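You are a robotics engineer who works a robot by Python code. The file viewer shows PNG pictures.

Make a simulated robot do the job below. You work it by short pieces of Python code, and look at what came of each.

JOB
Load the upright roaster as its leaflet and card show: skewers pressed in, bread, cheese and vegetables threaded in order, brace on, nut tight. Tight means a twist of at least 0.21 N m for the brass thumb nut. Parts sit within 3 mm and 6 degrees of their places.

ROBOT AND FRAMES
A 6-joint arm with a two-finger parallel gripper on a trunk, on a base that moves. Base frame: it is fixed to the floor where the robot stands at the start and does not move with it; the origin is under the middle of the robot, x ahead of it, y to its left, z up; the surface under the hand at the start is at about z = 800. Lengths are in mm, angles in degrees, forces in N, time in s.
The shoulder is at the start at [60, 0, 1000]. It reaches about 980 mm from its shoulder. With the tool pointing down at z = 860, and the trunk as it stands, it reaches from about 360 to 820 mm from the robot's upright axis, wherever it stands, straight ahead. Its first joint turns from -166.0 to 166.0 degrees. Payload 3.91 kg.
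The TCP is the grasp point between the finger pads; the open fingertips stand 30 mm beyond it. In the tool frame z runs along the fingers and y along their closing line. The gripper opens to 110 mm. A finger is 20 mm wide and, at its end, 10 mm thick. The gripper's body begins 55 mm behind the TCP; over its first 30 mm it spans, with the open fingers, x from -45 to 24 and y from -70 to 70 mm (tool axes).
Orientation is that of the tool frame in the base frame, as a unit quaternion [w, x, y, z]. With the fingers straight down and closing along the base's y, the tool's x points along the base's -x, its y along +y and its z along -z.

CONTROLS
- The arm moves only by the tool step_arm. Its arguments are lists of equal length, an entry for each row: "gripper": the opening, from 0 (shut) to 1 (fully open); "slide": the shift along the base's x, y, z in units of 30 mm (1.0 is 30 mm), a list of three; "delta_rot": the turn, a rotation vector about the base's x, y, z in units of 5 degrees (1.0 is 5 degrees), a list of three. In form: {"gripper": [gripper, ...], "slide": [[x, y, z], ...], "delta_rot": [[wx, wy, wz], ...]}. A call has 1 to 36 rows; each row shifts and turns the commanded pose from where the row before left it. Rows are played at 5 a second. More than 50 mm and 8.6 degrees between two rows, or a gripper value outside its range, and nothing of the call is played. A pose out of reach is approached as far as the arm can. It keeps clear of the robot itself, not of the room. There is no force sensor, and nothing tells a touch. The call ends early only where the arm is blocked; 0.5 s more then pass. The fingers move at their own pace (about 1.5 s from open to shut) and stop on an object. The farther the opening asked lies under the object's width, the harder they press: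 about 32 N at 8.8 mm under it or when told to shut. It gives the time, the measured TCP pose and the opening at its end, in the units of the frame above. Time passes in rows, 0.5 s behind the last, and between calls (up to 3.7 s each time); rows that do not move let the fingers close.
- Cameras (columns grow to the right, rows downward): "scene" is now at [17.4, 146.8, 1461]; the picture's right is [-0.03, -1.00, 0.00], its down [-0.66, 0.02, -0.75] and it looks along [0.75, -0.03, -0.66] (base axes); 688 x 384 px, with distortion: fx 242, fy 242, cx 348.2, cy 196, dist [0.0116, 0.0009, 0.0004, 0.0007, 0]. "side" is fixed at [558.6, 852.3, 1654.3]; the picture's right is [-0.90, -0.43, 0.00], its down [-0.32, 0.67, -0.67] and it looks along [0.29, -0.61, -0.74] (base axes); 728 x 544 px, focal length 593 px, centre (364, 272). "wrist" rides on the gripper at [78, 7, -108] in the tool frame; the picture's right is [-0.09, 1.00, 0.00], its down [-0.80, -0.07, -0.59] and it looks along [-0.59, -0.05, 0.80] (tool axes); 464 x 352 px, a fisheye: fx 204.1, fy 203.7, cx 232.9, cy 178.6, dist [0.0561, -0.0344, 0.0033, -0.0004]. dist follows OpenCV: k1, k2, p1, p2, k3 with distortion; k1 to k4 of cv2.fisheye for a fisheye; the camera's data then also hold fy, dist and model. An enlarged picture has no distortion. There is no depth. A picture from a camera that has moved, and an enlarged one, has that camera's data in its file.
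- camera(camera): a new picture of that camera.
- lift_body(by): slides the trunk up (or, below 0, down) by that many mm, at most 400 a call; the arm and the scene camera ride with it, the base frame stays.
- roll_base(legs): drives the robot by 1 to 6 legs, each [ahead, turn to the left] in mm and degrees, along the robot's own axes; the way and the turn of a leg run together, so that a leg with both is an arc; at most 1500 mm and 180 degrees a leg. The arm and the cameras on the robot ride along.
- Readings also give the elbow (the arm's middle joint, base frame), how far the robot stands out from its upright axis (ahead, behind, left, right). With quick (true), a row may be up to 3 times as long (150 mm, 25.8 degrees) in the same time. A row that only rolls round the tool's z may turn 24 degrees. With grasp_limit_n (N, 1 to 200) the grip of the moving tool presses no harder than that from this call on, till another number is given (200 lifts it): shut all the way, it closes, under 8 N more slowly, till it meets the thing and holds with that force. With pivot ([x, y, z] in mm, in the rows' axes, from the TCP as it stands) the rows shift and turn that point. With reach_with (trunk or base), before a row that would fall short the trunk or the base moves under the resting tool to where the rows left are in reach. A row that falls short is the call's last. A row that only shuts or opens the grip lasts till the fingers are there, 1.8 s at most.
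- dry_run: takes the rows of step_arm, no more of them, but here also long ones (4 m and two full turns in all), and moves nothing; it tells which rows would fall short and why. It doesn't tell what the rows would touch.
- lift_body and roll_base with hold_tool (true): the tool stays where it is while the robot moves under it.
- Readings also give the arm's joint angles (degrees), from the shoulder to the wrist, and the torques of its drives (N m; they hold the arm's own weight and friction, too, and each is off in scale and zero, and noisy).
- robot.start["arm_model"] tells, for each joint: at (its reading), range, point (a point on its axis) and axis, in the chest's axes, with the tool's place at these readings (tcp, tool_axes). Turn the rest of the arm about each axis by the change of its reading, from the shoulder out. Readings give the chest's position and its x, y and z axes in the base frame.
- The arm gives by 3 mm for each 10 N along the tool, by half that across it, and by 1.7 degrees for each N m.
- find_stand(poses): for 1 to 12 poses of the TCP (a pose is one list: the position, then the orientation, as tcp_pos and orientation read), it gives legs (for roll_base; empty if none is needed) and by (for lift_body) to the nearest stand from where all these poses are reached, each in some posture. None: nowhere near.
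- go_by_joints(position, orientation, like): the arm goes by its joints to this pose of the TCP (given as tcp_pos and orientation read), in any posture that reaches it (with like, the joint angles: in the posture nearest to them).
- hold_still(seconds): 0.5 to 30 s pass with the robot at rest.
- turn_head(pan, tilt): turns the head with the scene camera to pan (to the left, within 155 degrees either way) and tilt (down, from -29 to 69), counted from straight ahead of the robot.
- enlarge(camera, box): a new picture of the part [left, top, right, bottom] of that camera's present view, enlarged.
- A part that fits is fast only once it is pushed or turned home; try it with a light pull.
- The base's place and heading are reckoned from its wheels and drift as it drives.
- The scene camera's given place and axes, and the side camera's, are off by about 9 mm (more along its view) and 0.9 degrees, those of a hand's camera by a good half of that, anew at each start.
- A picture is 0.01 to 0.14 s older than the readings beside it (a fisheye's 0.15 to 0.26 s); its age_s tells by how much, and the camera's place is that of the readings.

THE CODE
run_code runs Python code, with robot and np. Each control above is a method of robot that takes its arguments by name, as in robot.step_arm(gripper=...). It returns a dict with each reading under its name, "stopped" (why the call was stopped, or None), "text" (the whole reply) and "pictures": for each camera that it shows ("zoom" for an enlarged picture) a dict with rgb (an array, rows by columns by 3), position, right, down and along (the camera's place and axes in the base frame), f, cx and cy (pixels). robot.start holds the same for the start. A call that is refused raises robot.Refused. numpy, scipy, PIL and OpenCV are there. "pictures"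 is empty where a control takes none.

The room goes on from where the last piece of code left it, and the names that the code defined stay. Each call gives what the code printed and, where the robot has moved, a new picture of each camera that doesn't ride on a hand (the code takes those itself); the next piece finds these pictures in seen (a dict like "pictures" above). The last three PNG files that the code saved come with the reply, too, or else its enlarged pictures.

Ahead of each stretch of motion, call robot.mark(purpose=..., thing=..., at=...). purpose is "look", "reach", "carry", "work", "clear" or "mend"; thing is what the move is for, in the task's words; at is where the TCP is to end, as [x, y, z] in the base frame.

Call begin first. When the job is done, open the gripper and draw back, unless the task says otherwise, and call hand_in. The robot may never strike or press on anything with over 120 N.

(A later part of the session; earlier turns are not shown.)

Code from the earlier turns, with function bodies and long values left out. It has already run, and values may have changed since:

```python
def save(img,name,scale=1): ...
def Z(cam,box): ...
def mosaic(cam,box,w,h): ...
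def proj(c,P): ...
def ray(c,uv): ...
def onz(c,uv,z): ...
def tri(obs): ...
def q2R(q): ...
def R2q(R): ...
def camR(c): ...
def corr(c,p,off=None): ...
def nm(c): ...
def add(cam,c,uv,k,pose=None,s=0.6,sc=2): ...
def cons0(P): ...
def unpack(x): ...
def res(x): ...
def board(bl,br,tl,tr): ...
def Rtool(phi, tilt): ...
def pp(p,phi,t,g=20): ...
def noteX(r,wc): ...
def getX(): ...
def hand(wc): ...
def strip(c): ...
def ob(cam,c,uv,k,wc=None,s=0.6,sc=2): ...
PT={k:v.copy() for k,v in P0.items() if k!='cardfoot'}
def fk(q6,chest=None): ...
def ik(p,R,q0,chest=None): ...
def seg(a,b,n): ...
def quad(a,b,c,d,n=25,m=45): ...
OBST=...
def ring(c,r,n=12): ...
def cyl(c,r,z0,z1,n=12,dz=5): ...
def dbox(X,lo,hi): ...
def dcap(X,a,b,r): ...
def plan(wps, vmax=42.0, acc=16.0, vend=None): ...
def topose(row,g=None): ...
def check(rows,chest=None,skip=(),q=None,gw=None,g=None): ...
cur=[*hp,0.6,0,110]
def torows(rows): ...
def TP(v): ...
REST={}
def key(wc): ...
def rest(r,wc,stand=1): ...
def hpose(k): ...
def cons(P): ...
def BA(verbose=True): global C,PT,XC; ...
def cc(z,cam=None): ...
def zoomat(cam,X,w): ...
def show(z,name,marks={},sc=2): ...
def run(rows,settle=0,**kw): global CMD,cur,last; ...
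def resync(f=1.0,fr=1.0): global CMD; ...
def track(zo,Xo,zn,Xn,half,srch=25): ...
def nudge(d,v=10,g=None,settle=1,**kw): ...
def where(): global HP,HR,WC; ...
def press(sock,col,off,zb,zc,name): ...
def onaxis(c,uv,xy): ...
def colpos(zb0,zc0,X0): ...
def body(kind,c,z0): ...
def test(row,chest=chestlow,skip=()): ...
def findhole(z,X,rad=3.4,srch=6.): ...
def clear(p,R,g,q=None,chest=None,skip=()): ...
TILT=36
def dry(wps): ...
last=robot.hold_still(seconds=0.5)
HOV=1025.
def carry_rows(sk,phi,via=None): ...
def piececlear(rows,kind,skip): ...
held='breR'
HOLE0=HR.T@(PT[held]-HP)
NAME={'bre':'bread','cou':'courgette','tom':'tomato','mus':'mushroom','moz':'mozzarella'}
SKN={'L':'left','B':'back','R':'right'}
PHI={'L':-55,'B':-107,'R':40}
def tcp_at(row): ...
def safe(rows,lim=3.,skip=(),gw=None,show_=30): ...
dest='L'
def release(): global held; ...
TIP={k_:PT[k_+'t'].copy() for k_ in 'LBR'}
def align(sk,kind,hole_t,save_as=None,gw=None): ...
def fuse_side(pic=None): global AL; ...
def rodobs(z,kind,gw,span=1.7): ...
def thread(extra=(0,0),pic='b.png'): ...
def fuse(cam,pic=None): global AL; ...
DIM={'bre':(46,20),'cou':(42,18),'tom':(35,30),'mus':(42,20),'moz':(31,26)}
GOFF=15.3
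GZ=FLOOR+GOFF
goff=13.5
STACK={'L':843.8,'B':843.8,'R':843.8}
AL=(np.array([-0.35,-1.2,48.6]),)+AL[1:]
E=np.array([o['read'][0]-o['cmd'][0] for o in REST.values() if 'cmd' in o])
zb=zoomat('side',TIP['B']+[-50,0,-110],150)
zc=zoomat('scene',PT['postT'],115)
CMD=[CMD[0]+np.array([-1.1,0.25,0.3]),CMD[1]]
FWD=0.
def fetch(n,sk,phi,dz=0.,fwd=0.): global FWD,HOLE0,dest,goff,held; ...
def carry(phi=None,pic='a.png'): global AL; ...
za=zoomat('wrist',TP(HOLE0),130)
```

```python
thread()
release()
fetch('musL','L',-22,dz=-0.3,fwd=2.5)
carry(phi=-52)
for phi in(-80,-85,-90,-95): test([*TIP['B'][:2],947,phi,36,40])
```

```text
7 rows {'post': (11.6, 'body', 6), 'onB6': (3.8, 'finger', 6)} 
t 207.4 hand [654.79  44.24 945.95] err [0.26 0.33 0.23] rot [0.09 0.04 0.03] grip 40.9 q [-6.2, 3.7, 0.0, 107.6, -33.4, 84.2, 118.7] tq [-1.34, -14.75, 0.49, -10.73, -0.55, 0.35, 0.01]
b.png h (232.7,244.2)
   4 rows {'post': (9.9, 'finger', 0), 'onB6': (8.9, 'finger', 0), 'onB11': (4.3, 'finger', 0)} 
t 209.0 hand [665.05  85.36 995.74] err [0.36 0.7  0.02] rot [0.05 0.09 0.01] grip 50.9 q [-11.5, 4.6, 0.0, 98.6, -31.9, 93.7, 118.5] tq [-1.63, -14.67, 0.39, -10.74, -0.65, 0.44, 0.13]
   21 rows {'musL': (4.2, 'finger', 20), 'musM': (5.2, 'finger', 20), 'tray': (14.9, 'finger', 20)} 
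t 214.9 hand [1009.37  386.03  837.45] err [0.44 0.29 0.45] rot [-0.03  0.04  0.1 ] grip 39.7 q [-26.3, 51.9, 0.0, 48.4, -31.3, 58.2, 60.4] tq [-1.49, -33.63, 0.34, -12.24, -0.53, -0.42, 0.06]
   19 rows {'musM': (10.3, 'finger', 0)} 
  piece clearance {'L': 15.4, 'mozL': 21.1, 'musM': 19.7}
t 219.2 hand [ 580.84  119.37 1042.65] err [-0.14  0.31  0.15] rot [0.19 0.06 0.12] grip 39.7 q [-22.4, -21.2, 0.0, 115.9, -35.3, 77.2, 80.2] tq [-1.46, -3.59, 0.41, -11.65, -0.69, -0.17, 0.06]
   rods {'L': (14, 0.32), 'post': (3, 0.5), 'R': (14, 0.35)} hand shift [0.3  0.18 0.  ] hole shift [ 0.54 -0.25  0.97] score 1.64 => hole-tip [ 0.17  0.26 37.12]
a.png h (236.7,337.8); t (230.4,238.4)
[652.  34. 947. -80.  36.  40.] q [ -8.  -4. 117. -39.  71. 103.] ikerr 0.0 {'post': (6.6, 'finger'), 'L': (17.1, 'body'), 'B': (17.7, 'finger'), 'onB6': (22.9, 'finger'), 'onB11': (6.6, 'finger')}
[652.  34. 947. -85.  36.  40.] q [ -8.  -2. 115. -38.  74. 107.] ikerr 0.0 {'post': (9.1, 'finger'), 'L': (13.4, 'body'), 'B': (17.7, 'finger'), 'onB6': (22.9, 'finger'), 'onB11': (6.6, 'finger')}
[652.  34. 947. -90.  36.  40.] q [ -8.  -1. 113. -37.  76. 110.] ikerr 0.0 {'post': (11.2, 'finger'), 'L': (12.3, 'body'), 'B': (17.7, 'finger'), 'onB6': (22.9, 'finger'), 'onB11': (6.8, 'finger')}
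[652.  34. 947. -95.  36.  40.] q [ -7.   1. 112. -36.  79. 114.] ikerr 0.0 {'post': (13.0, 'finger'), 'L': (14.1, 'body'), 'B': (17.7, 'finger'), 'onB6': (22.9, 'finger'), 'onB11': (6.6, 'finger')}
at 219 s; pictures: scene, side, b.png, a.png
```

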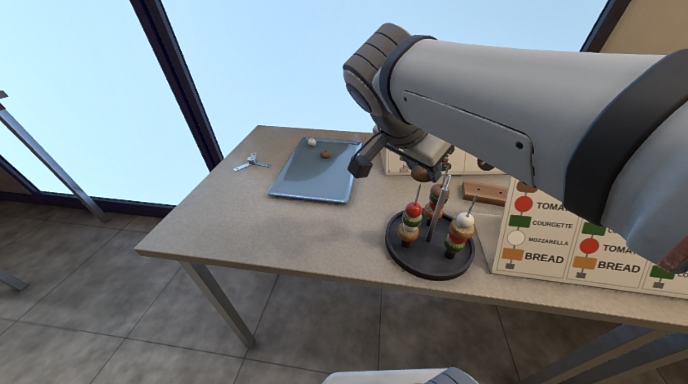

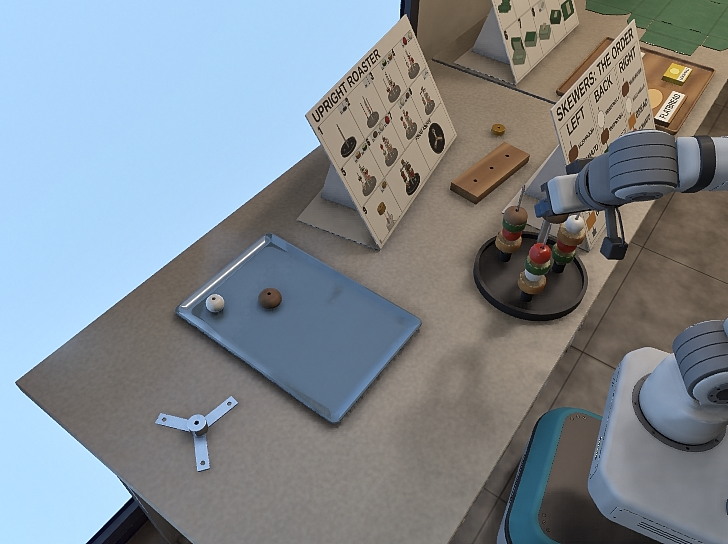

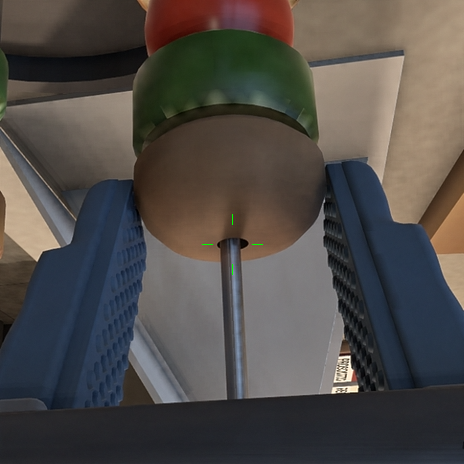

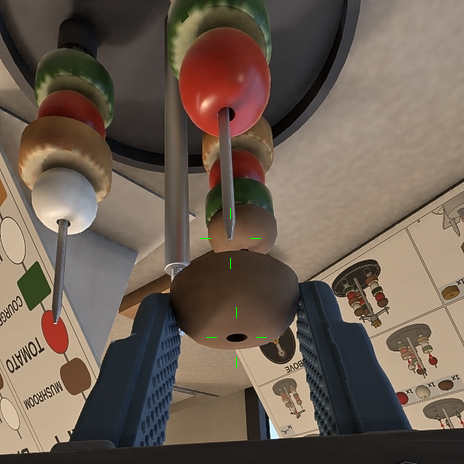

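```python
thread()
release()
BACK=0.
def fetch(n,sk,phi,dz=0.,fwd=0.,back=0.):
    global held,dest,HOLE0,goff,FWD,BACK
    e=np.array([np.cos(np.radians(phi)),np.sin(np.radians(phi)),0]);BACK=back*e[:2]
    kind=n[:3];g=DIM[kind][0]+8;b=PT[n]+fwd*e;c=list(cur);z=GZ+dz;FWD=fwd
    wp=[c]
    if c[2]>1000 and c[1]<60 and c[0]<580:
        wp+=[[c[0]+15,c[1]+12,1052,c[3],TILT,g,25],[700,150,1045,c[3]+(phi-c[3])*0.35,TILT,g,70]]
    else:
        wp+=[[c[0]+0.3*(b[0]-c[0]),c[1]+0.45*(b[1]-c[1]),max(c[2],z+95),c[3]+(phi-c[3])*0.25,TILT,g,70]]
    wp+=[[*(b[:2]-BACK),z+72,phi,TILT,g,45],[*(b[:2]-BACK*14/72),z+14,phi,TILT,g,0,30],[b[0],b[1],z,phi,TILT,g,0,14]]
    rows=plan(wp);safe(rows,lim=2.,show_=30)
    robot.mark(purpose='reach',thing=NAME[kind]+' for the '+SKN[sk]+' skewer',at=tcp_at(rows[-1]))
    run(list(rows)+[rows[-1],list(rows[-1][:5])+[0]],grasp_limit_n=6)
    held,dest,goff=n,sk,GOFF+dz;HOLE0=HR.T@(PT[n]-HP);del OBST[n]
    assert abs(last['grip_width']-DIM[kind][0])<2.5,'grip width'
def carry(phi=None,pic='a.png'):
    global AL
    phi=PHI[dest] if phi is None else phi;t=TIP[dest]+FWD*np.array([np.cos(np.radians(phi)),np.sin(np.radians(phi)),0]);c=list(cur);c[5]=0;kind=held[:3];hov=HOV+goff-GOFF
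    d=np.array(c[:2])-t[:2];d/=np.linalg.norm(d)
    wp=[c,[*(c[:2]-BACK*0.8),c[2]+75,c[3],TILT,0,55]]
    if dest=='R': wp+=[[*(t[:2]+np.array([0.83,0.56])*190),1050,phi+(c[3]-phi)*0.4,TILT,0,80]]
    else: wp+=[[*(t[:2]+d*75),1045,phi+(c[3]-phi)*0.15,TILT,0,60]]
    wp+=[[t[0],t[1],1048,phi,TILT,0,14],[t[0],t[1],hov,phi,TILT,0]]
    rows=plan(wp);safe(rows,lim=2,gw=last['grip_width'],show_=30);piececlear(rows,kind,('table','tray'))
    robot.mark(purpose='carry',thing=NAME[kind]+' onto the '+SKN[dest]+' skewer',at=tcp_at([t[0],t[1],STACK[dest]+goff,phi,TILT]))
    run(rows,settle=2)
    AL=align(dest,kind,HOLE0,pic)
fetch('mozL','B',2,dz=0.4,back=45)
carry(phi=-92)
fuse('scene','c.png')
```

```text
6 rows {'onL10': (9.5, 'finger', 5)} 
t 220.9 hand [580.53 118.62 971.02] err [-0.27 -0.18  0.25] rot [0.19 0.06 0.12] grip 39.7 q [-22.1, -20.4, 0.0, 126.4, -37.4, 67.9, 87.1] tq [-1.35, -3.79, 0.26, -11.76, -0.66, -0.2, 0.03]
b.png h (232.2,250.1)
   4 rows {'onL12': (4.4, 'finger', 0)} 
t 222.6 hand [ 555.17  152.28 1020.6 ] err [ 0.23  0.39 -0.17] rot [0.16 0.   0.13] grip 50.7 q [-31.4, -22.3, 0.0, 120.1, -36.1, 80.0, 89.5] tq [-1.58, -2.72, 0.52, -11.55, -0.67, -0.02, 0.03]
   20 rows {'L': (23.6, 'finger', 1), 'mozL': (4.0, 'finger', 19), 'tray': (13.3, 'finger', 19)} 
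t 228.0 hand [1065.82  379.05  837.73] err [0.25 0.15 0.03] rot [ 0.05  0.22 -0.03] grip 32.2 q [-20.6, 57.6, 0.0, 37.1, -13.9, 51.8, 24.4] tq [-1.5, -34.8, 0.34, -12.63, -0.03, -0.65, 0.02]
   24 rows {'B': (23.7, 'finger', 23), 'tray': (18.2, 'finger', 0)} 
  piece clearance {'B': 16.1}
t 233.3 hand [ 652.97   47.01 1043.14] err [ 0.61  0.04 -0.06] rot [0.14 0.05 0.11] grip 32.2 q [-7.6, -1.8, 0.0, 98.7, -35.1, 90.3, 101.9] tq [-1.61, -12.45, 0.2, -11.55, -0.75, 0.18, 0.01]
   rods {'B': (17, 0.05)} hand shift [ 0.04 -0.   -0.  ] hole shift [ 0.15 -0.6   1.25] score 1.28 => hole-tip [ 0.68 -0.31 43.6 ]
a.png h (235.7,334.1); t (227.2,214.0)
c.png h (347.8,197.0)
   hole not found in scene (array([357.54, 198.56]), 0.29863855242729187)
at 233 s; pictures: scene, side, b.png, a.png, c.png
```

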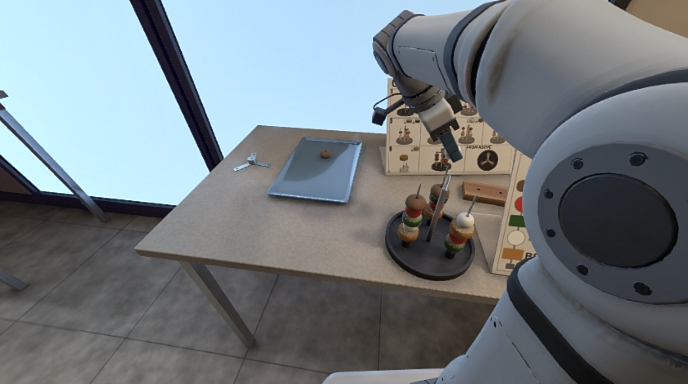

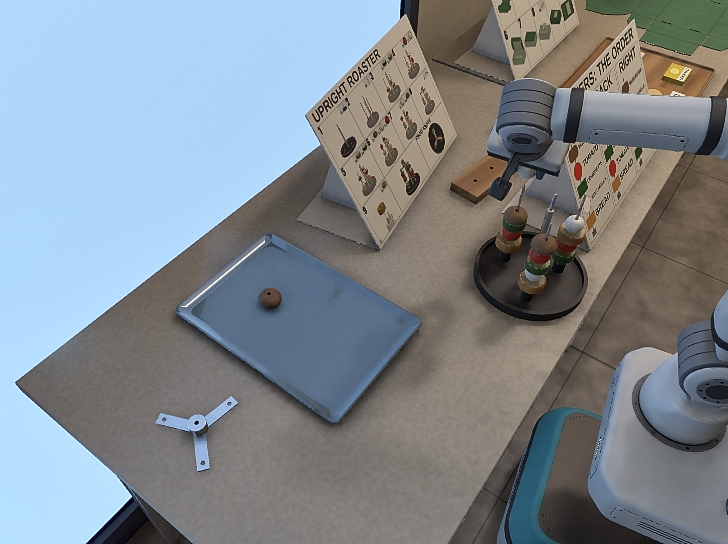

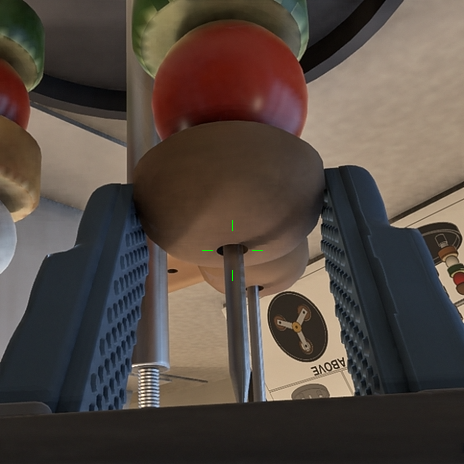

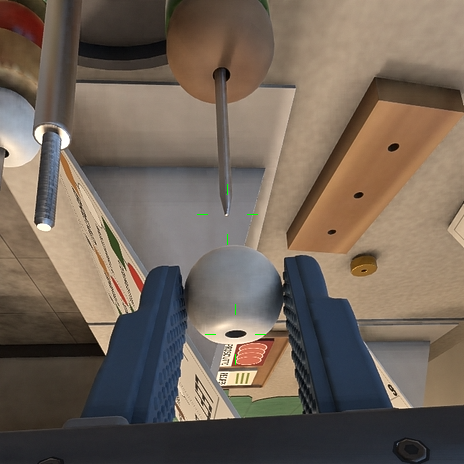

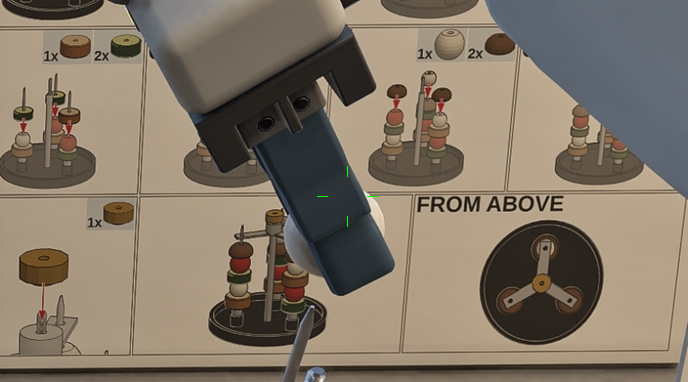

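```python
zn=zoomat('wrist',PT['nut'],78);show(zn,'c.png',{'n':PT['nut']},1);ZN=[zn]
thread()
release()
fetch('musM','R',-5,dz=-0.5,fwd=2.5,back=15)
carry()
fuse('side')
```

```text
c.png n (212.6,251.6)
   6 rows {'onB11': (3.8, 'finger', 5)} 
t 234.9 hand [651.98  47.53 965.15] err [0.31 0.24 0.32] rot [0.16 0.07 0.16] grip 32.2 q [-7.6, -0.6, 0.0, 109.4, -35.7, 80.5, 108.9] tq [-1.23, -13.3, 0.29, -11.1, -0.66, 0.24, 0.01]
b.png h (231.7,247.7)
   4 rows {'post': (11.3, 'finger', 0), 'L': (11.7, 'body', 0), 'onB11': (9.2, 'finger', 0), 'onB13': (3.8, 'finger', 0)} 
t 236.5 hand [ 652.89   89.09 1014.85] err [-0.25 -0.17  0.02] rot [ 0.15 -0.06  0.09] grip 40.3 q [-13.5, -0.7, 0.0, 101.6, -34.3, 90.0, 109.3] tq [-1.36, -12.22, 0.33, -10.91, -0.62, 0.26, 0.02]
   21 rows {'post': (25.1, 'finger', 0), 'musM': (4.1, 'finger', 20)} 
t 242.5 hand [990.93 323.58 837.28] err [0.29 0.1  0.48] rot [-0.08  0.13 -0.07] grip 42.5 q [-19.8, 40.1, 0.0, 70.3, -23.6, 39.0, 39.6] tq [-1.62, -29.52, 0.47, -11.45, -0.15, -0.59, 0.07]
   20 rows {'R': (26.7, 'finger', 19)} 
  piece clearance {'R': 15.2}
t 247.0 hand [ 545.     10.67 1042.81] err [0.17 0.4  0.51] rot [-0.08  0.3  -0.01] grip 42.5 q [43.7, -21.5, 0.0, 116.1, 35.7, 82.6, -87.1] tq [-1.85, -4.14, 0.42, -11.84, 1.02, -0.03, 0.11]
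   rods {'R': (14, 0.17)} hand shift [-0.09  0.11  0.  ] hole shift [0.25 0.19 0.57] score 1.23 => hole-tip [ 0.12  0.46 36.83]
a.png h (236.9,336.9); t (230.4,237.5)
   with side [ 0.4   0.7  36.56] 1.22
at 247 s; pictures: scene, side, c.png, b.png, a.png
```

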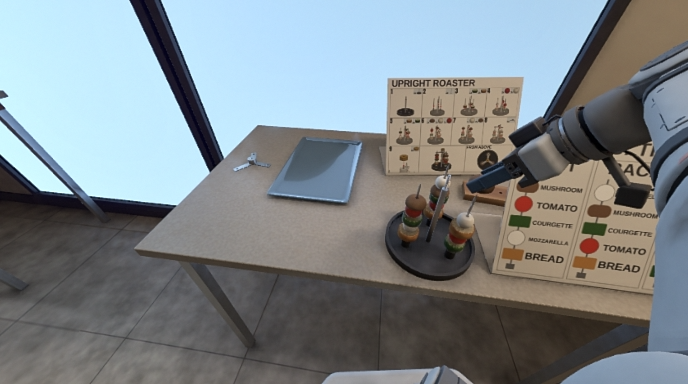

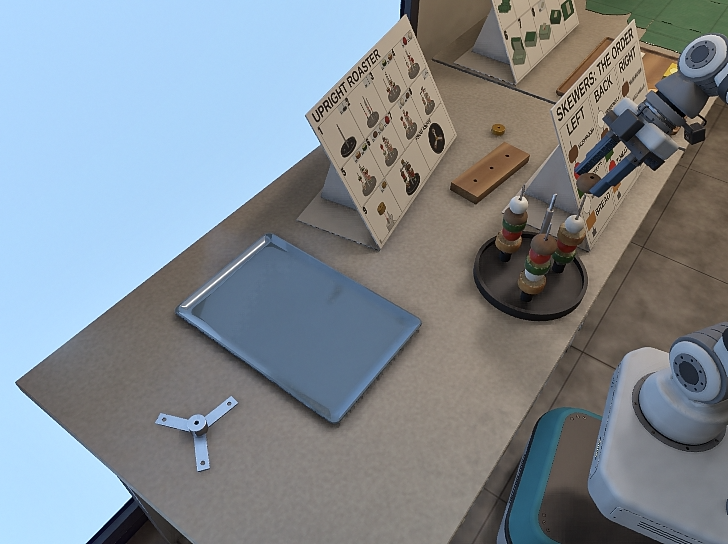

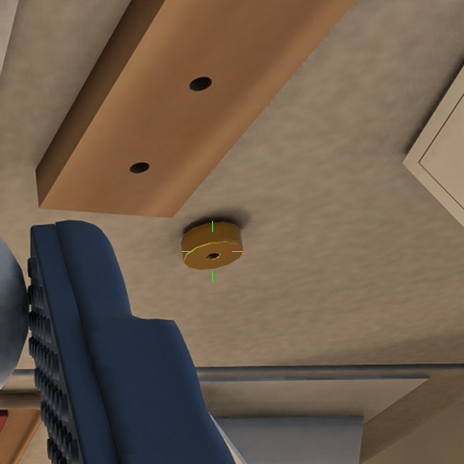

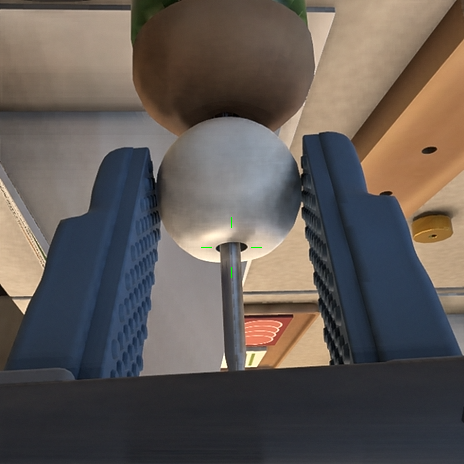

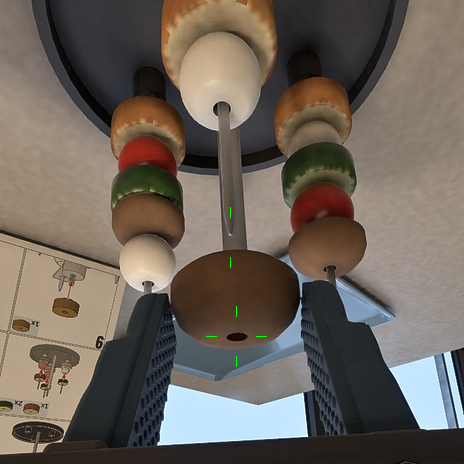

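```python
thread()
release()
ob('wrist',ZN[0],(213.5,255.5),'nut',sc=1,s=0.8)
zb=zoomat('side',PT['hub'],121);zc=zoomat('scene',PT['hub'],115)
BH=['bh1','bh2','bh3']
show(zb,'c.png',{n:PT[n] for n in BH+['hub']},1)
for n in BH+['hub']: print(n,PT[n],[(lambda h,z:None if h is None else ((h[0]-proj(cc(z),PT[n])).round(1),round(h[1],2)))(findhole(z,PT[n],srch=3),z) for z in(zb,zc)])
ang=lambda v:np.degrees(np.arctan2(v[1],v[0]))
print([ (ang(PT[n]-PT['hub']).round(2),np.linalg.norm((PT[n]-PT['hub'])[:2]).round(2)) for n in BH],[(ang(TIP[k_]-PT['postT']).round(2),np.linalg.norm((TIP[k_]-PT['postT'])[:2]).round(2)) for k_ in 'BRL'])
ch=np.array(last['chest position'])
for up in(150,185):
    print('trunk',up)
    for t in(26,30):
        test([*PT['hub'][:2],817.5,34,t,36],ch+[0,0,up]);test([*PT['postT'][:2],1040,2,t,36],ch+[0,0,up]);test([*PT['postT'][:2],987.5,2,t,36],ch+[0,0,up])
    test([790,-366,809,-42,0,40],ch+[0,0,up])
```

```text
6 rows {'onR9': (11.0, 'finger', 5)} 
t 248.6 hand [544.78   9.62 970.84] err [ 0.35  0.04 -0.06] rot [-0.08  0.3  -0.01] grip 42.5 q [43.9, -20.7, 0.0, 126.6, 37.2, 73.5, -94.1] tq [-1.52, -3.23, 0.39, -11.67, 1.02, -0.07, 0.08]
b.png h (232.5,244.9)
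   5 rows {'onR14': (4.3, 'finger', 0)} 
t 250.4 hand [ 536.87    3.47 1048.22] err [0.1  0.31 0.42] rot [-0.08  0.3  -0.01] grip 50.7 q [46.1, -21.7, 0.0, 115.3, 35.6, 84.7, -88.4] tq [-1.73, -2.97, 0.27, -10.93, 1.27, -0.02, 0.09]
c.png bh1 (175.1,256.4); bh2 (566.3,161.2); bh3 (407.3,518.1); hub (370.0,275.4)
bh1 [1023.31  594.97  802.08] [(array([0.4, 0.5]), 0.94), (array([0.1, 0.6]), 0.95)]
bh2 [948.99 527.68 802.08] [(array([0.7, 0.3]), 0.95), (array([0.1, 0.8]), 0.72)]
bh3 [927.77 625.8  802.07] [(array([ 0.5, -0.1]), 0.87), (array([0.2, 0.4]), 1.04)]
hub [966.67 582.8  819.3 ] [(array([0.7, 1.1]), 1.32), (array([0.2, 0.9]), 0.91)]
[(np.float64(12.13), np.float64(57.93)), (np.float64(-107.78), np.float64(57.89)), (np.float64(132.13), np.float64(57.99))] [(np.float64(-20.05), np.float64(58.07)), (np.float64(-140.29), np.float64(57.88)), (np.float64(99.92), np.float64(57.74))]
trunk 150
[967. 583. 818.  34.  26.  36.] q [-33.  66.  42.   0.  47.  -0.] ikerr 0.0 {}
[ 597.   54. 1040.    2.   26.   36.] q [ 15. -22. 135.  11.  43. -23.] ikerr 0.0 {'post': (27.2, 'finger')}
[597.  54. 988.   2.  26.  36.] q [ 15. -19. 141.  13.  34. -27.] ikerr 0.0 {'post': (12.1, 'finger'), 'R': (24.2, 'finger'), 'L': (21.3, 'finger'), 'onL12': (23.8, 'finger')}
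[967. 583. 818.  34.  30.  36.] q [-33.  63.  49.   0.  38.  -0.] ikerr 0.0 {}
[ 597.   54. 1040.    2.   30.   36.] q [ 17. -24. 137.  14.  39. -27.] ikerr 0.0 {'post': (26.8, 'finger')}
[597.  54. 988.   2.  30.  36.] q [ 17. -20. 143.  18.  30. -32.] ikerr 0.0 {'post': (11.8, 'finger'), 'R': (22.4, 'finger'), 'L': (21.3, 'finger'), 'onL12': (23.5, 'finger')}
[ 790 -366  809  -42    0   40] q [43. 57. 57. -0. 66. -0.] ikerr 0.0 {'card': (4.9, 'elbow')}
trunk 185
[967. 583. 818.  34.  26.  36.] q [-33.  68.  43.   0.  43.  -0.] ikerr 0.0 {}
[ 597.   54. 1040.    2.   26.   36.] q [ 15. -20. 139.  12.  37. -25.] ikerr 0.0 {'post': (27.2, 'finger')}
[597.  54. 988.   2.  26.  36.] q [ 15. -15. 145.  17.  27. -30.] ikerr 0.0 {'post': (12.1, 'finger'), 'R': (24.2, 'finger'), 'L': (21.3, 'finger'), 'onL12': (23.8, 'finger')}
[967. 583. 818.  34.  30.  36.] q [-33.  65.  50.   0.  35.  -0.] ikerr 0.0 {}
[ 597.   54. 1040.    2.   30.   36.] q [ 17. -22. 141.  17.  33. -30.] ikerr 0.0 {'post': (26.8, 'finger')}
[597.  54. 988.   2.  30.  36.] q [ 17. -17. 147.  24.  23. -38.] ikerr 0.0 {'post': (11.8, 'finger'), 'R': (22.4, 'finger'), 'L': (21.3, 'finger'), 'onL12': (23.5, 'finger')}
[ 790 -366  809  -42    0   40] q [43. 59. 58. -0. 63. -0.] ikerr 0.0 {'card': (17.3, 'elbow')}
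at 250 s; pictures: scene, side, b.png, c.png
```

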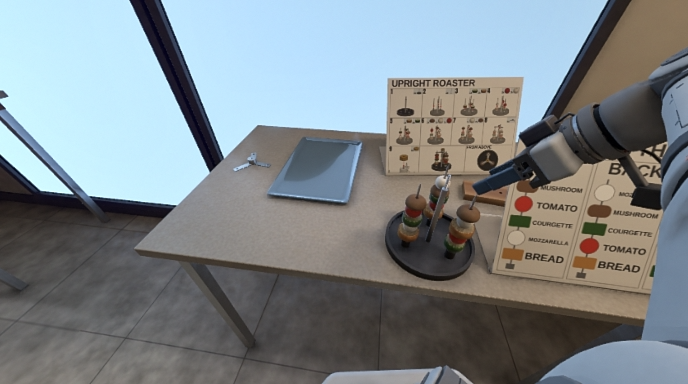

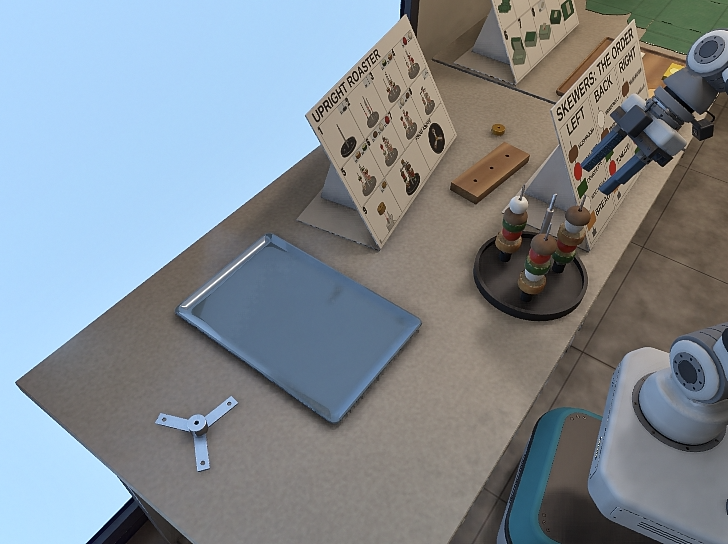

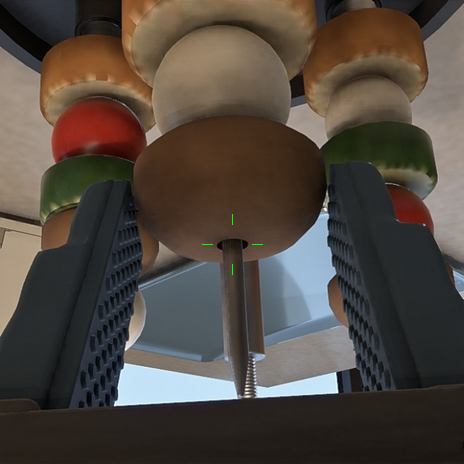

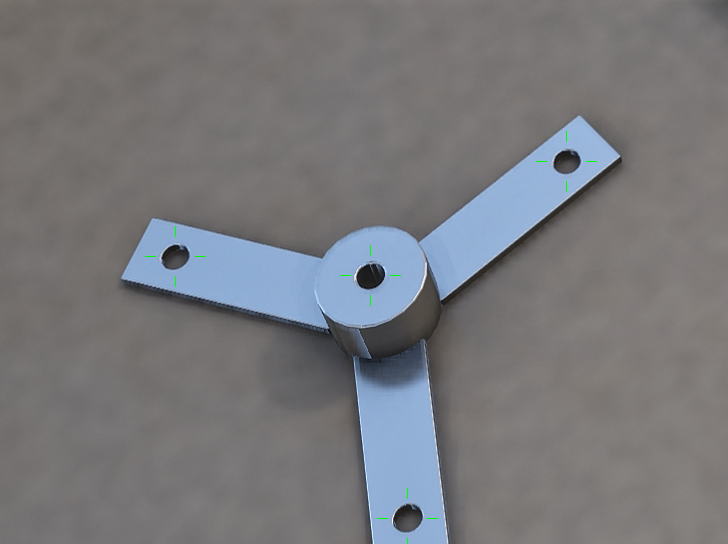

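```python
DROT=np.mean([-20.05-12.13,-140.29+107.78,99.92-132.13]);print(DROT)
for t in(34,36):
  for php in(26,30,34):
    out=[]
    for z in(1045,1030,1010,985):
        row=[*PT['postT'][:2],z,php,t,30];s=dry([[700,120,1045,php,t,30],row]);p,R=topose(row);q,e=ik(p,R,np.array([30,-20,120,30,70,-70.]))
        out.append(f"{z}:{'ok' if 'every row' in s else 'NO'}({q[0]:.0f},{q[1]:.1f})")
    row=[*PT['hub'][:2],817.5,php-DROT,t,36];p,R=topose(row);q,e=ik(p,R,np.array([-30,55,40,20,50,-30.]))
    print(t,php,' '.join(out),'pick',q.round(),round(e,1),{k_:v for k_,v in clear(p,R,36,q).items() if v[0]<40})
```

```text
-32.3
34 26 1045:ok(28,-23.4) 1030:ok(28,-23.6) 1010:NO(28,-23.7) 985:ok(28,-23.6) pick [-29.  58.  37.  19.  56. -35.] 0.0 {}
34 30 1045:ok(29,-22.4) 1030:ok(29,-22.5) 1010:ok(29,-22.6) 985:ok(29,-22.5) pick [-29.  59.  34.  21.  59. -39.] 0.0 {}
34 34 1045:ok(30,-21.2) 1030:ok(30,-21.4) 1010:ok(30,-21.4) 985:ok(30,-21.3) pick [-28.  61.  29.  23.  63. -43.] 0.0 {}
36 26 1045:NO(29,-24.0) 1030:NO(29,-24.2) 1010:NO(29,-24.3) 985:NO(29,-24.1) pick [-29.  56.  41.  21.  53. -37.] 0.0 {}
36 30 1045:ok(31,-22.9) 1030:ok(31,-23.0) 1010:NO(31,-23.1) 985:ok(31,-22.9) pick [-28.  57.  38.  23.  56. -42.] 0.0 {}
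36 34 1045:ok(32,-21.7) 1030:ok(32,-21.8) 1010:ok(32,-21.8) 985:ok(32,-21.6) pick [-28.  59.  34.  25.  59. -46.] 0.0 {}
at 250 s; pictures: scene, side
```

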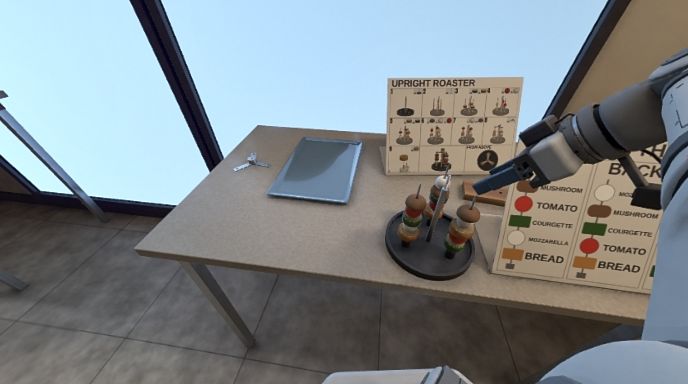

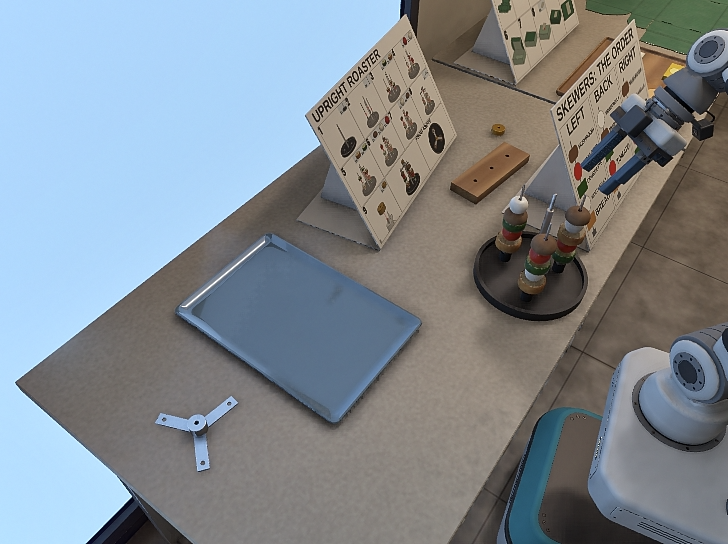

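```python
def bracepts(c,a0):
    X=[cyl(c,13,c[2]-19,c[2],16,4)]
    for a in np.radians(a0+np.array([0,120,240])):
        e=np.array([np.cos(a),np.sin(a),0]);n=np.array([-e[1],e[0],0])
        for s in(-8,0,8): X.append(seg(c-[0,0,17]+12*e+s*n,c-[0,0,17]+67*e+s*n,20))
    return np.concatenate(X)
OBST['brace']=bracepts(PT['hub'],12.15)
phi=66.3;e=np.array([np.cos(np.radians(phi)),np.sin(np.radians(phi))]);b=PT['hub'];z=818.3;g=38;c=list(cur)
wp=[c,[c[0]+15,c[1]+12,1052,c[3],TILT,g,25],[700,150,1045,46,TILT,g,70],[*(b[:2]-e*55),z+70,phi,TILT,g,45],[*(b[:2]-e*10),z+14,phi,TILT,g,0,30],[b[0],b[1],z,phi,TILT,g,0,14]]
rows=plan(wp);safe(rows,lim=2.,show_=30)
robot.mark(purpose='reach',thing='brace',at=tcp_at(rows[-1]))
run(list(rows)+[rows[-1],list(rows[-1][:5])+[0]],grasp_limit_n=22)
za=zoomat('wrist',PT['hub']-[10,20,10],150);show(za,'a.png',{n:PT[n] for n in BH+['hub']},2)
zb=zoomat('side',PT['hub'],121);show(zb,'c.png',{n:PT[n] for n in BH+['hub']},1)
```

```text
23 rows {'brace': (4.8, 'finger', 22)} 
t 256.8 hand [961.6  571.36 836.1 ] err [0.13 0.4  0.  ] rot [0.08 0.16 0.22] grip 27.4 q [-27.8, 60.3, 0.0, 32.1, 24.9, 60.4, -45.4] tq [-1.64, -34.63, 0.23, -11.86, 0.48, -0.41, 0.18]
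a.png bh1 (206.2,687.0); bh2 (359.2,250.0); bh3 (797.2,616.9); hub (468.0,677.9)
c.png bh1 (175.1,256.4); bh2 (566.3,161.2); bh3 (407.3,518.1); hub (370.0,275.4)
at 257 s; pictures: scene, side, a.png, c.png
```

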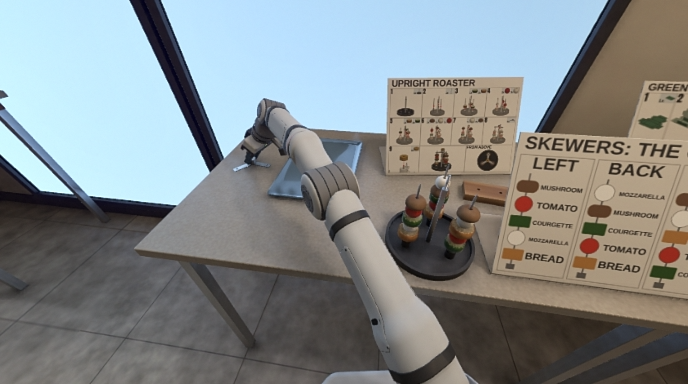

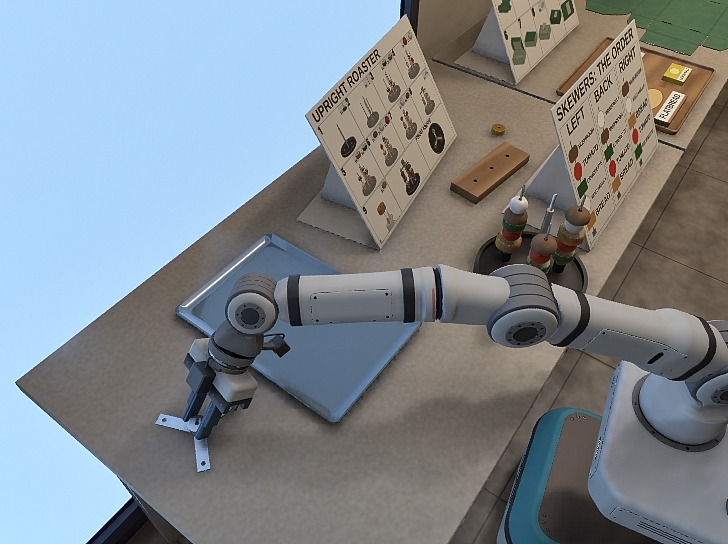

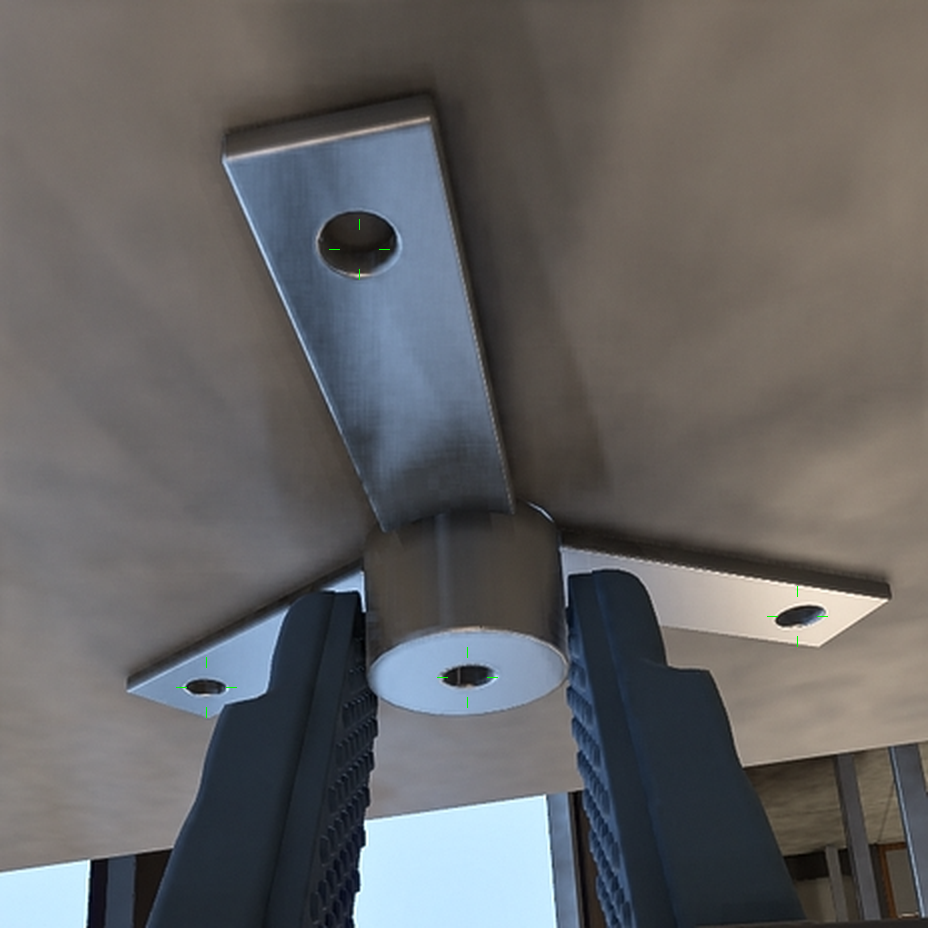

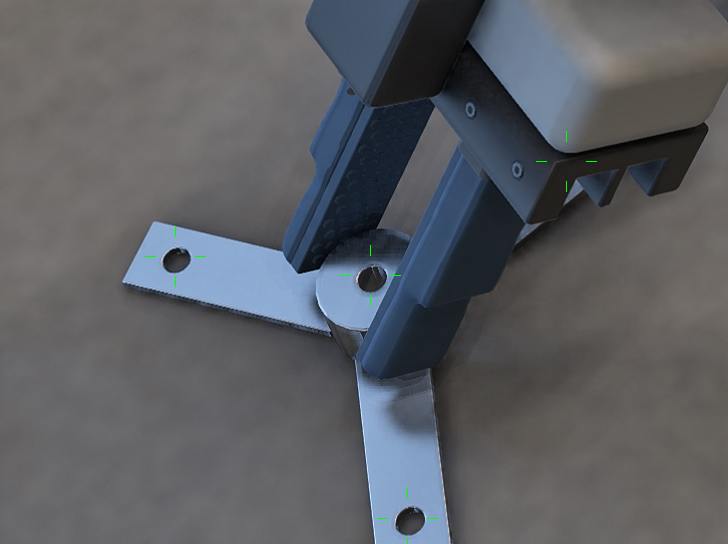

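```python
BT0={n:HR.T@(PT[n]-HP) for n in BH+['hub']};del OBST['brace']
t=PT['postT'];c=list(cur);c[5]=0
wp=[c,[*(c[:2]-e*40),c[2]+70,c[3],TILT,0,50],[*(t[:2]+np.array([0.80,0.60])*190),1052,44,TILT,0,80],[t[0],t[1],1052,34,TILT,0,14],[t[0],t[1],1031,34,TILT,0]]
rows=plan(wp);safe(rows,gw=28,show_=30)
best={}
for r_ in rows[2:]:
    X=bracepts(np.array(r_[:3])+[0,0,1],12.15+r_[3]-66.3)
    for k_ in('post','L','B','R','card','leaflet','tray'):
        d=np.linalg.norm(X[::3,None]-OBST[k_][None,::2],axis=2).min();best[k_]=min(best.get(k_,999),round(d,1))
print(best);assert min(best.values())>7
robot.mark(purpose='carry',thing='brace onto the post and skewers',at=tcp_at([t[0],t[1],988.8,34,TILT]))
run(rows,settle=2)
mk={**{n:TP(BT0[n]) for n in BT0},'Lt':TIP['L'],'Bt':TIP['B'],'Rt':TIP['R'],'postT':PT['postT'],'postS':PT['postS']}
za=zoomat('wrist',TP(BT0['hub'])-[10,10,20],170);show(za,'a.png',mk,3)
zb=zoomat('side',PT['postT']+[0,0,5],125);show(zb,'b.png',mk,2)
zc=zoomat('scene',PT['postT']+[0,0,5],115);show(zc,'c.png',mk,2)
```

```text
22 rows {'post': (17.5, 'finger', 21)} 
{'post': np.float64(12.0), 'L': np.float64(21.1), 'B': np.float64(21.1), 'R': np.float64(21.1), 'card': np.float64(104.9), 'leaflet': np.float64(160.7), 'tray': np.float64(52.4)}
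t 261.7 hand [ 586.83   47.38 1048.89] err [0.2  0.65 0.09] rot [-0.07  0.16 -0.  ] grip 27.4 q [30.8, -21.8, 0.0, 115.4, 33.6, 72.4, -70.7] tq [-1.79, -4.53, 0.35, -12.86, 1.21, -0.3, 0.09]
a.png bh1 (418.5,1048.2); bh2 (610.1,501.1); bh3 (1158.4,960.5); hub (746.2,1036.8); Lt (1133.0,812.9); Bt (422.0,911.3); Rt (601.4,277.9); postT (731.9,820.6); postS (718.8,583.3)
b.png bh1 (406.5,328.7); bh2 (1128.4,460.9); bh3 (715.0,797.3); hub (779.8,427.3); Lt (677.2,913.6); Bt (371.5,446.8); Rt (1082.5,579.0); postT (729.4,578.5); postS (669.8,758.7)
c.png bh1 (707.1,174.4); bh2 (1052.8,527.1); bh3 (357.0,399.3); hub (730.0,265.7); Lt (333.1,510.0); Bt (671.5,279.3); Rt (1002.0,639.7); postT (682.7,409.2); postS (627.2,572.5)
at 262 s; pictures: scene, side, a.png, b.png, c.png
```

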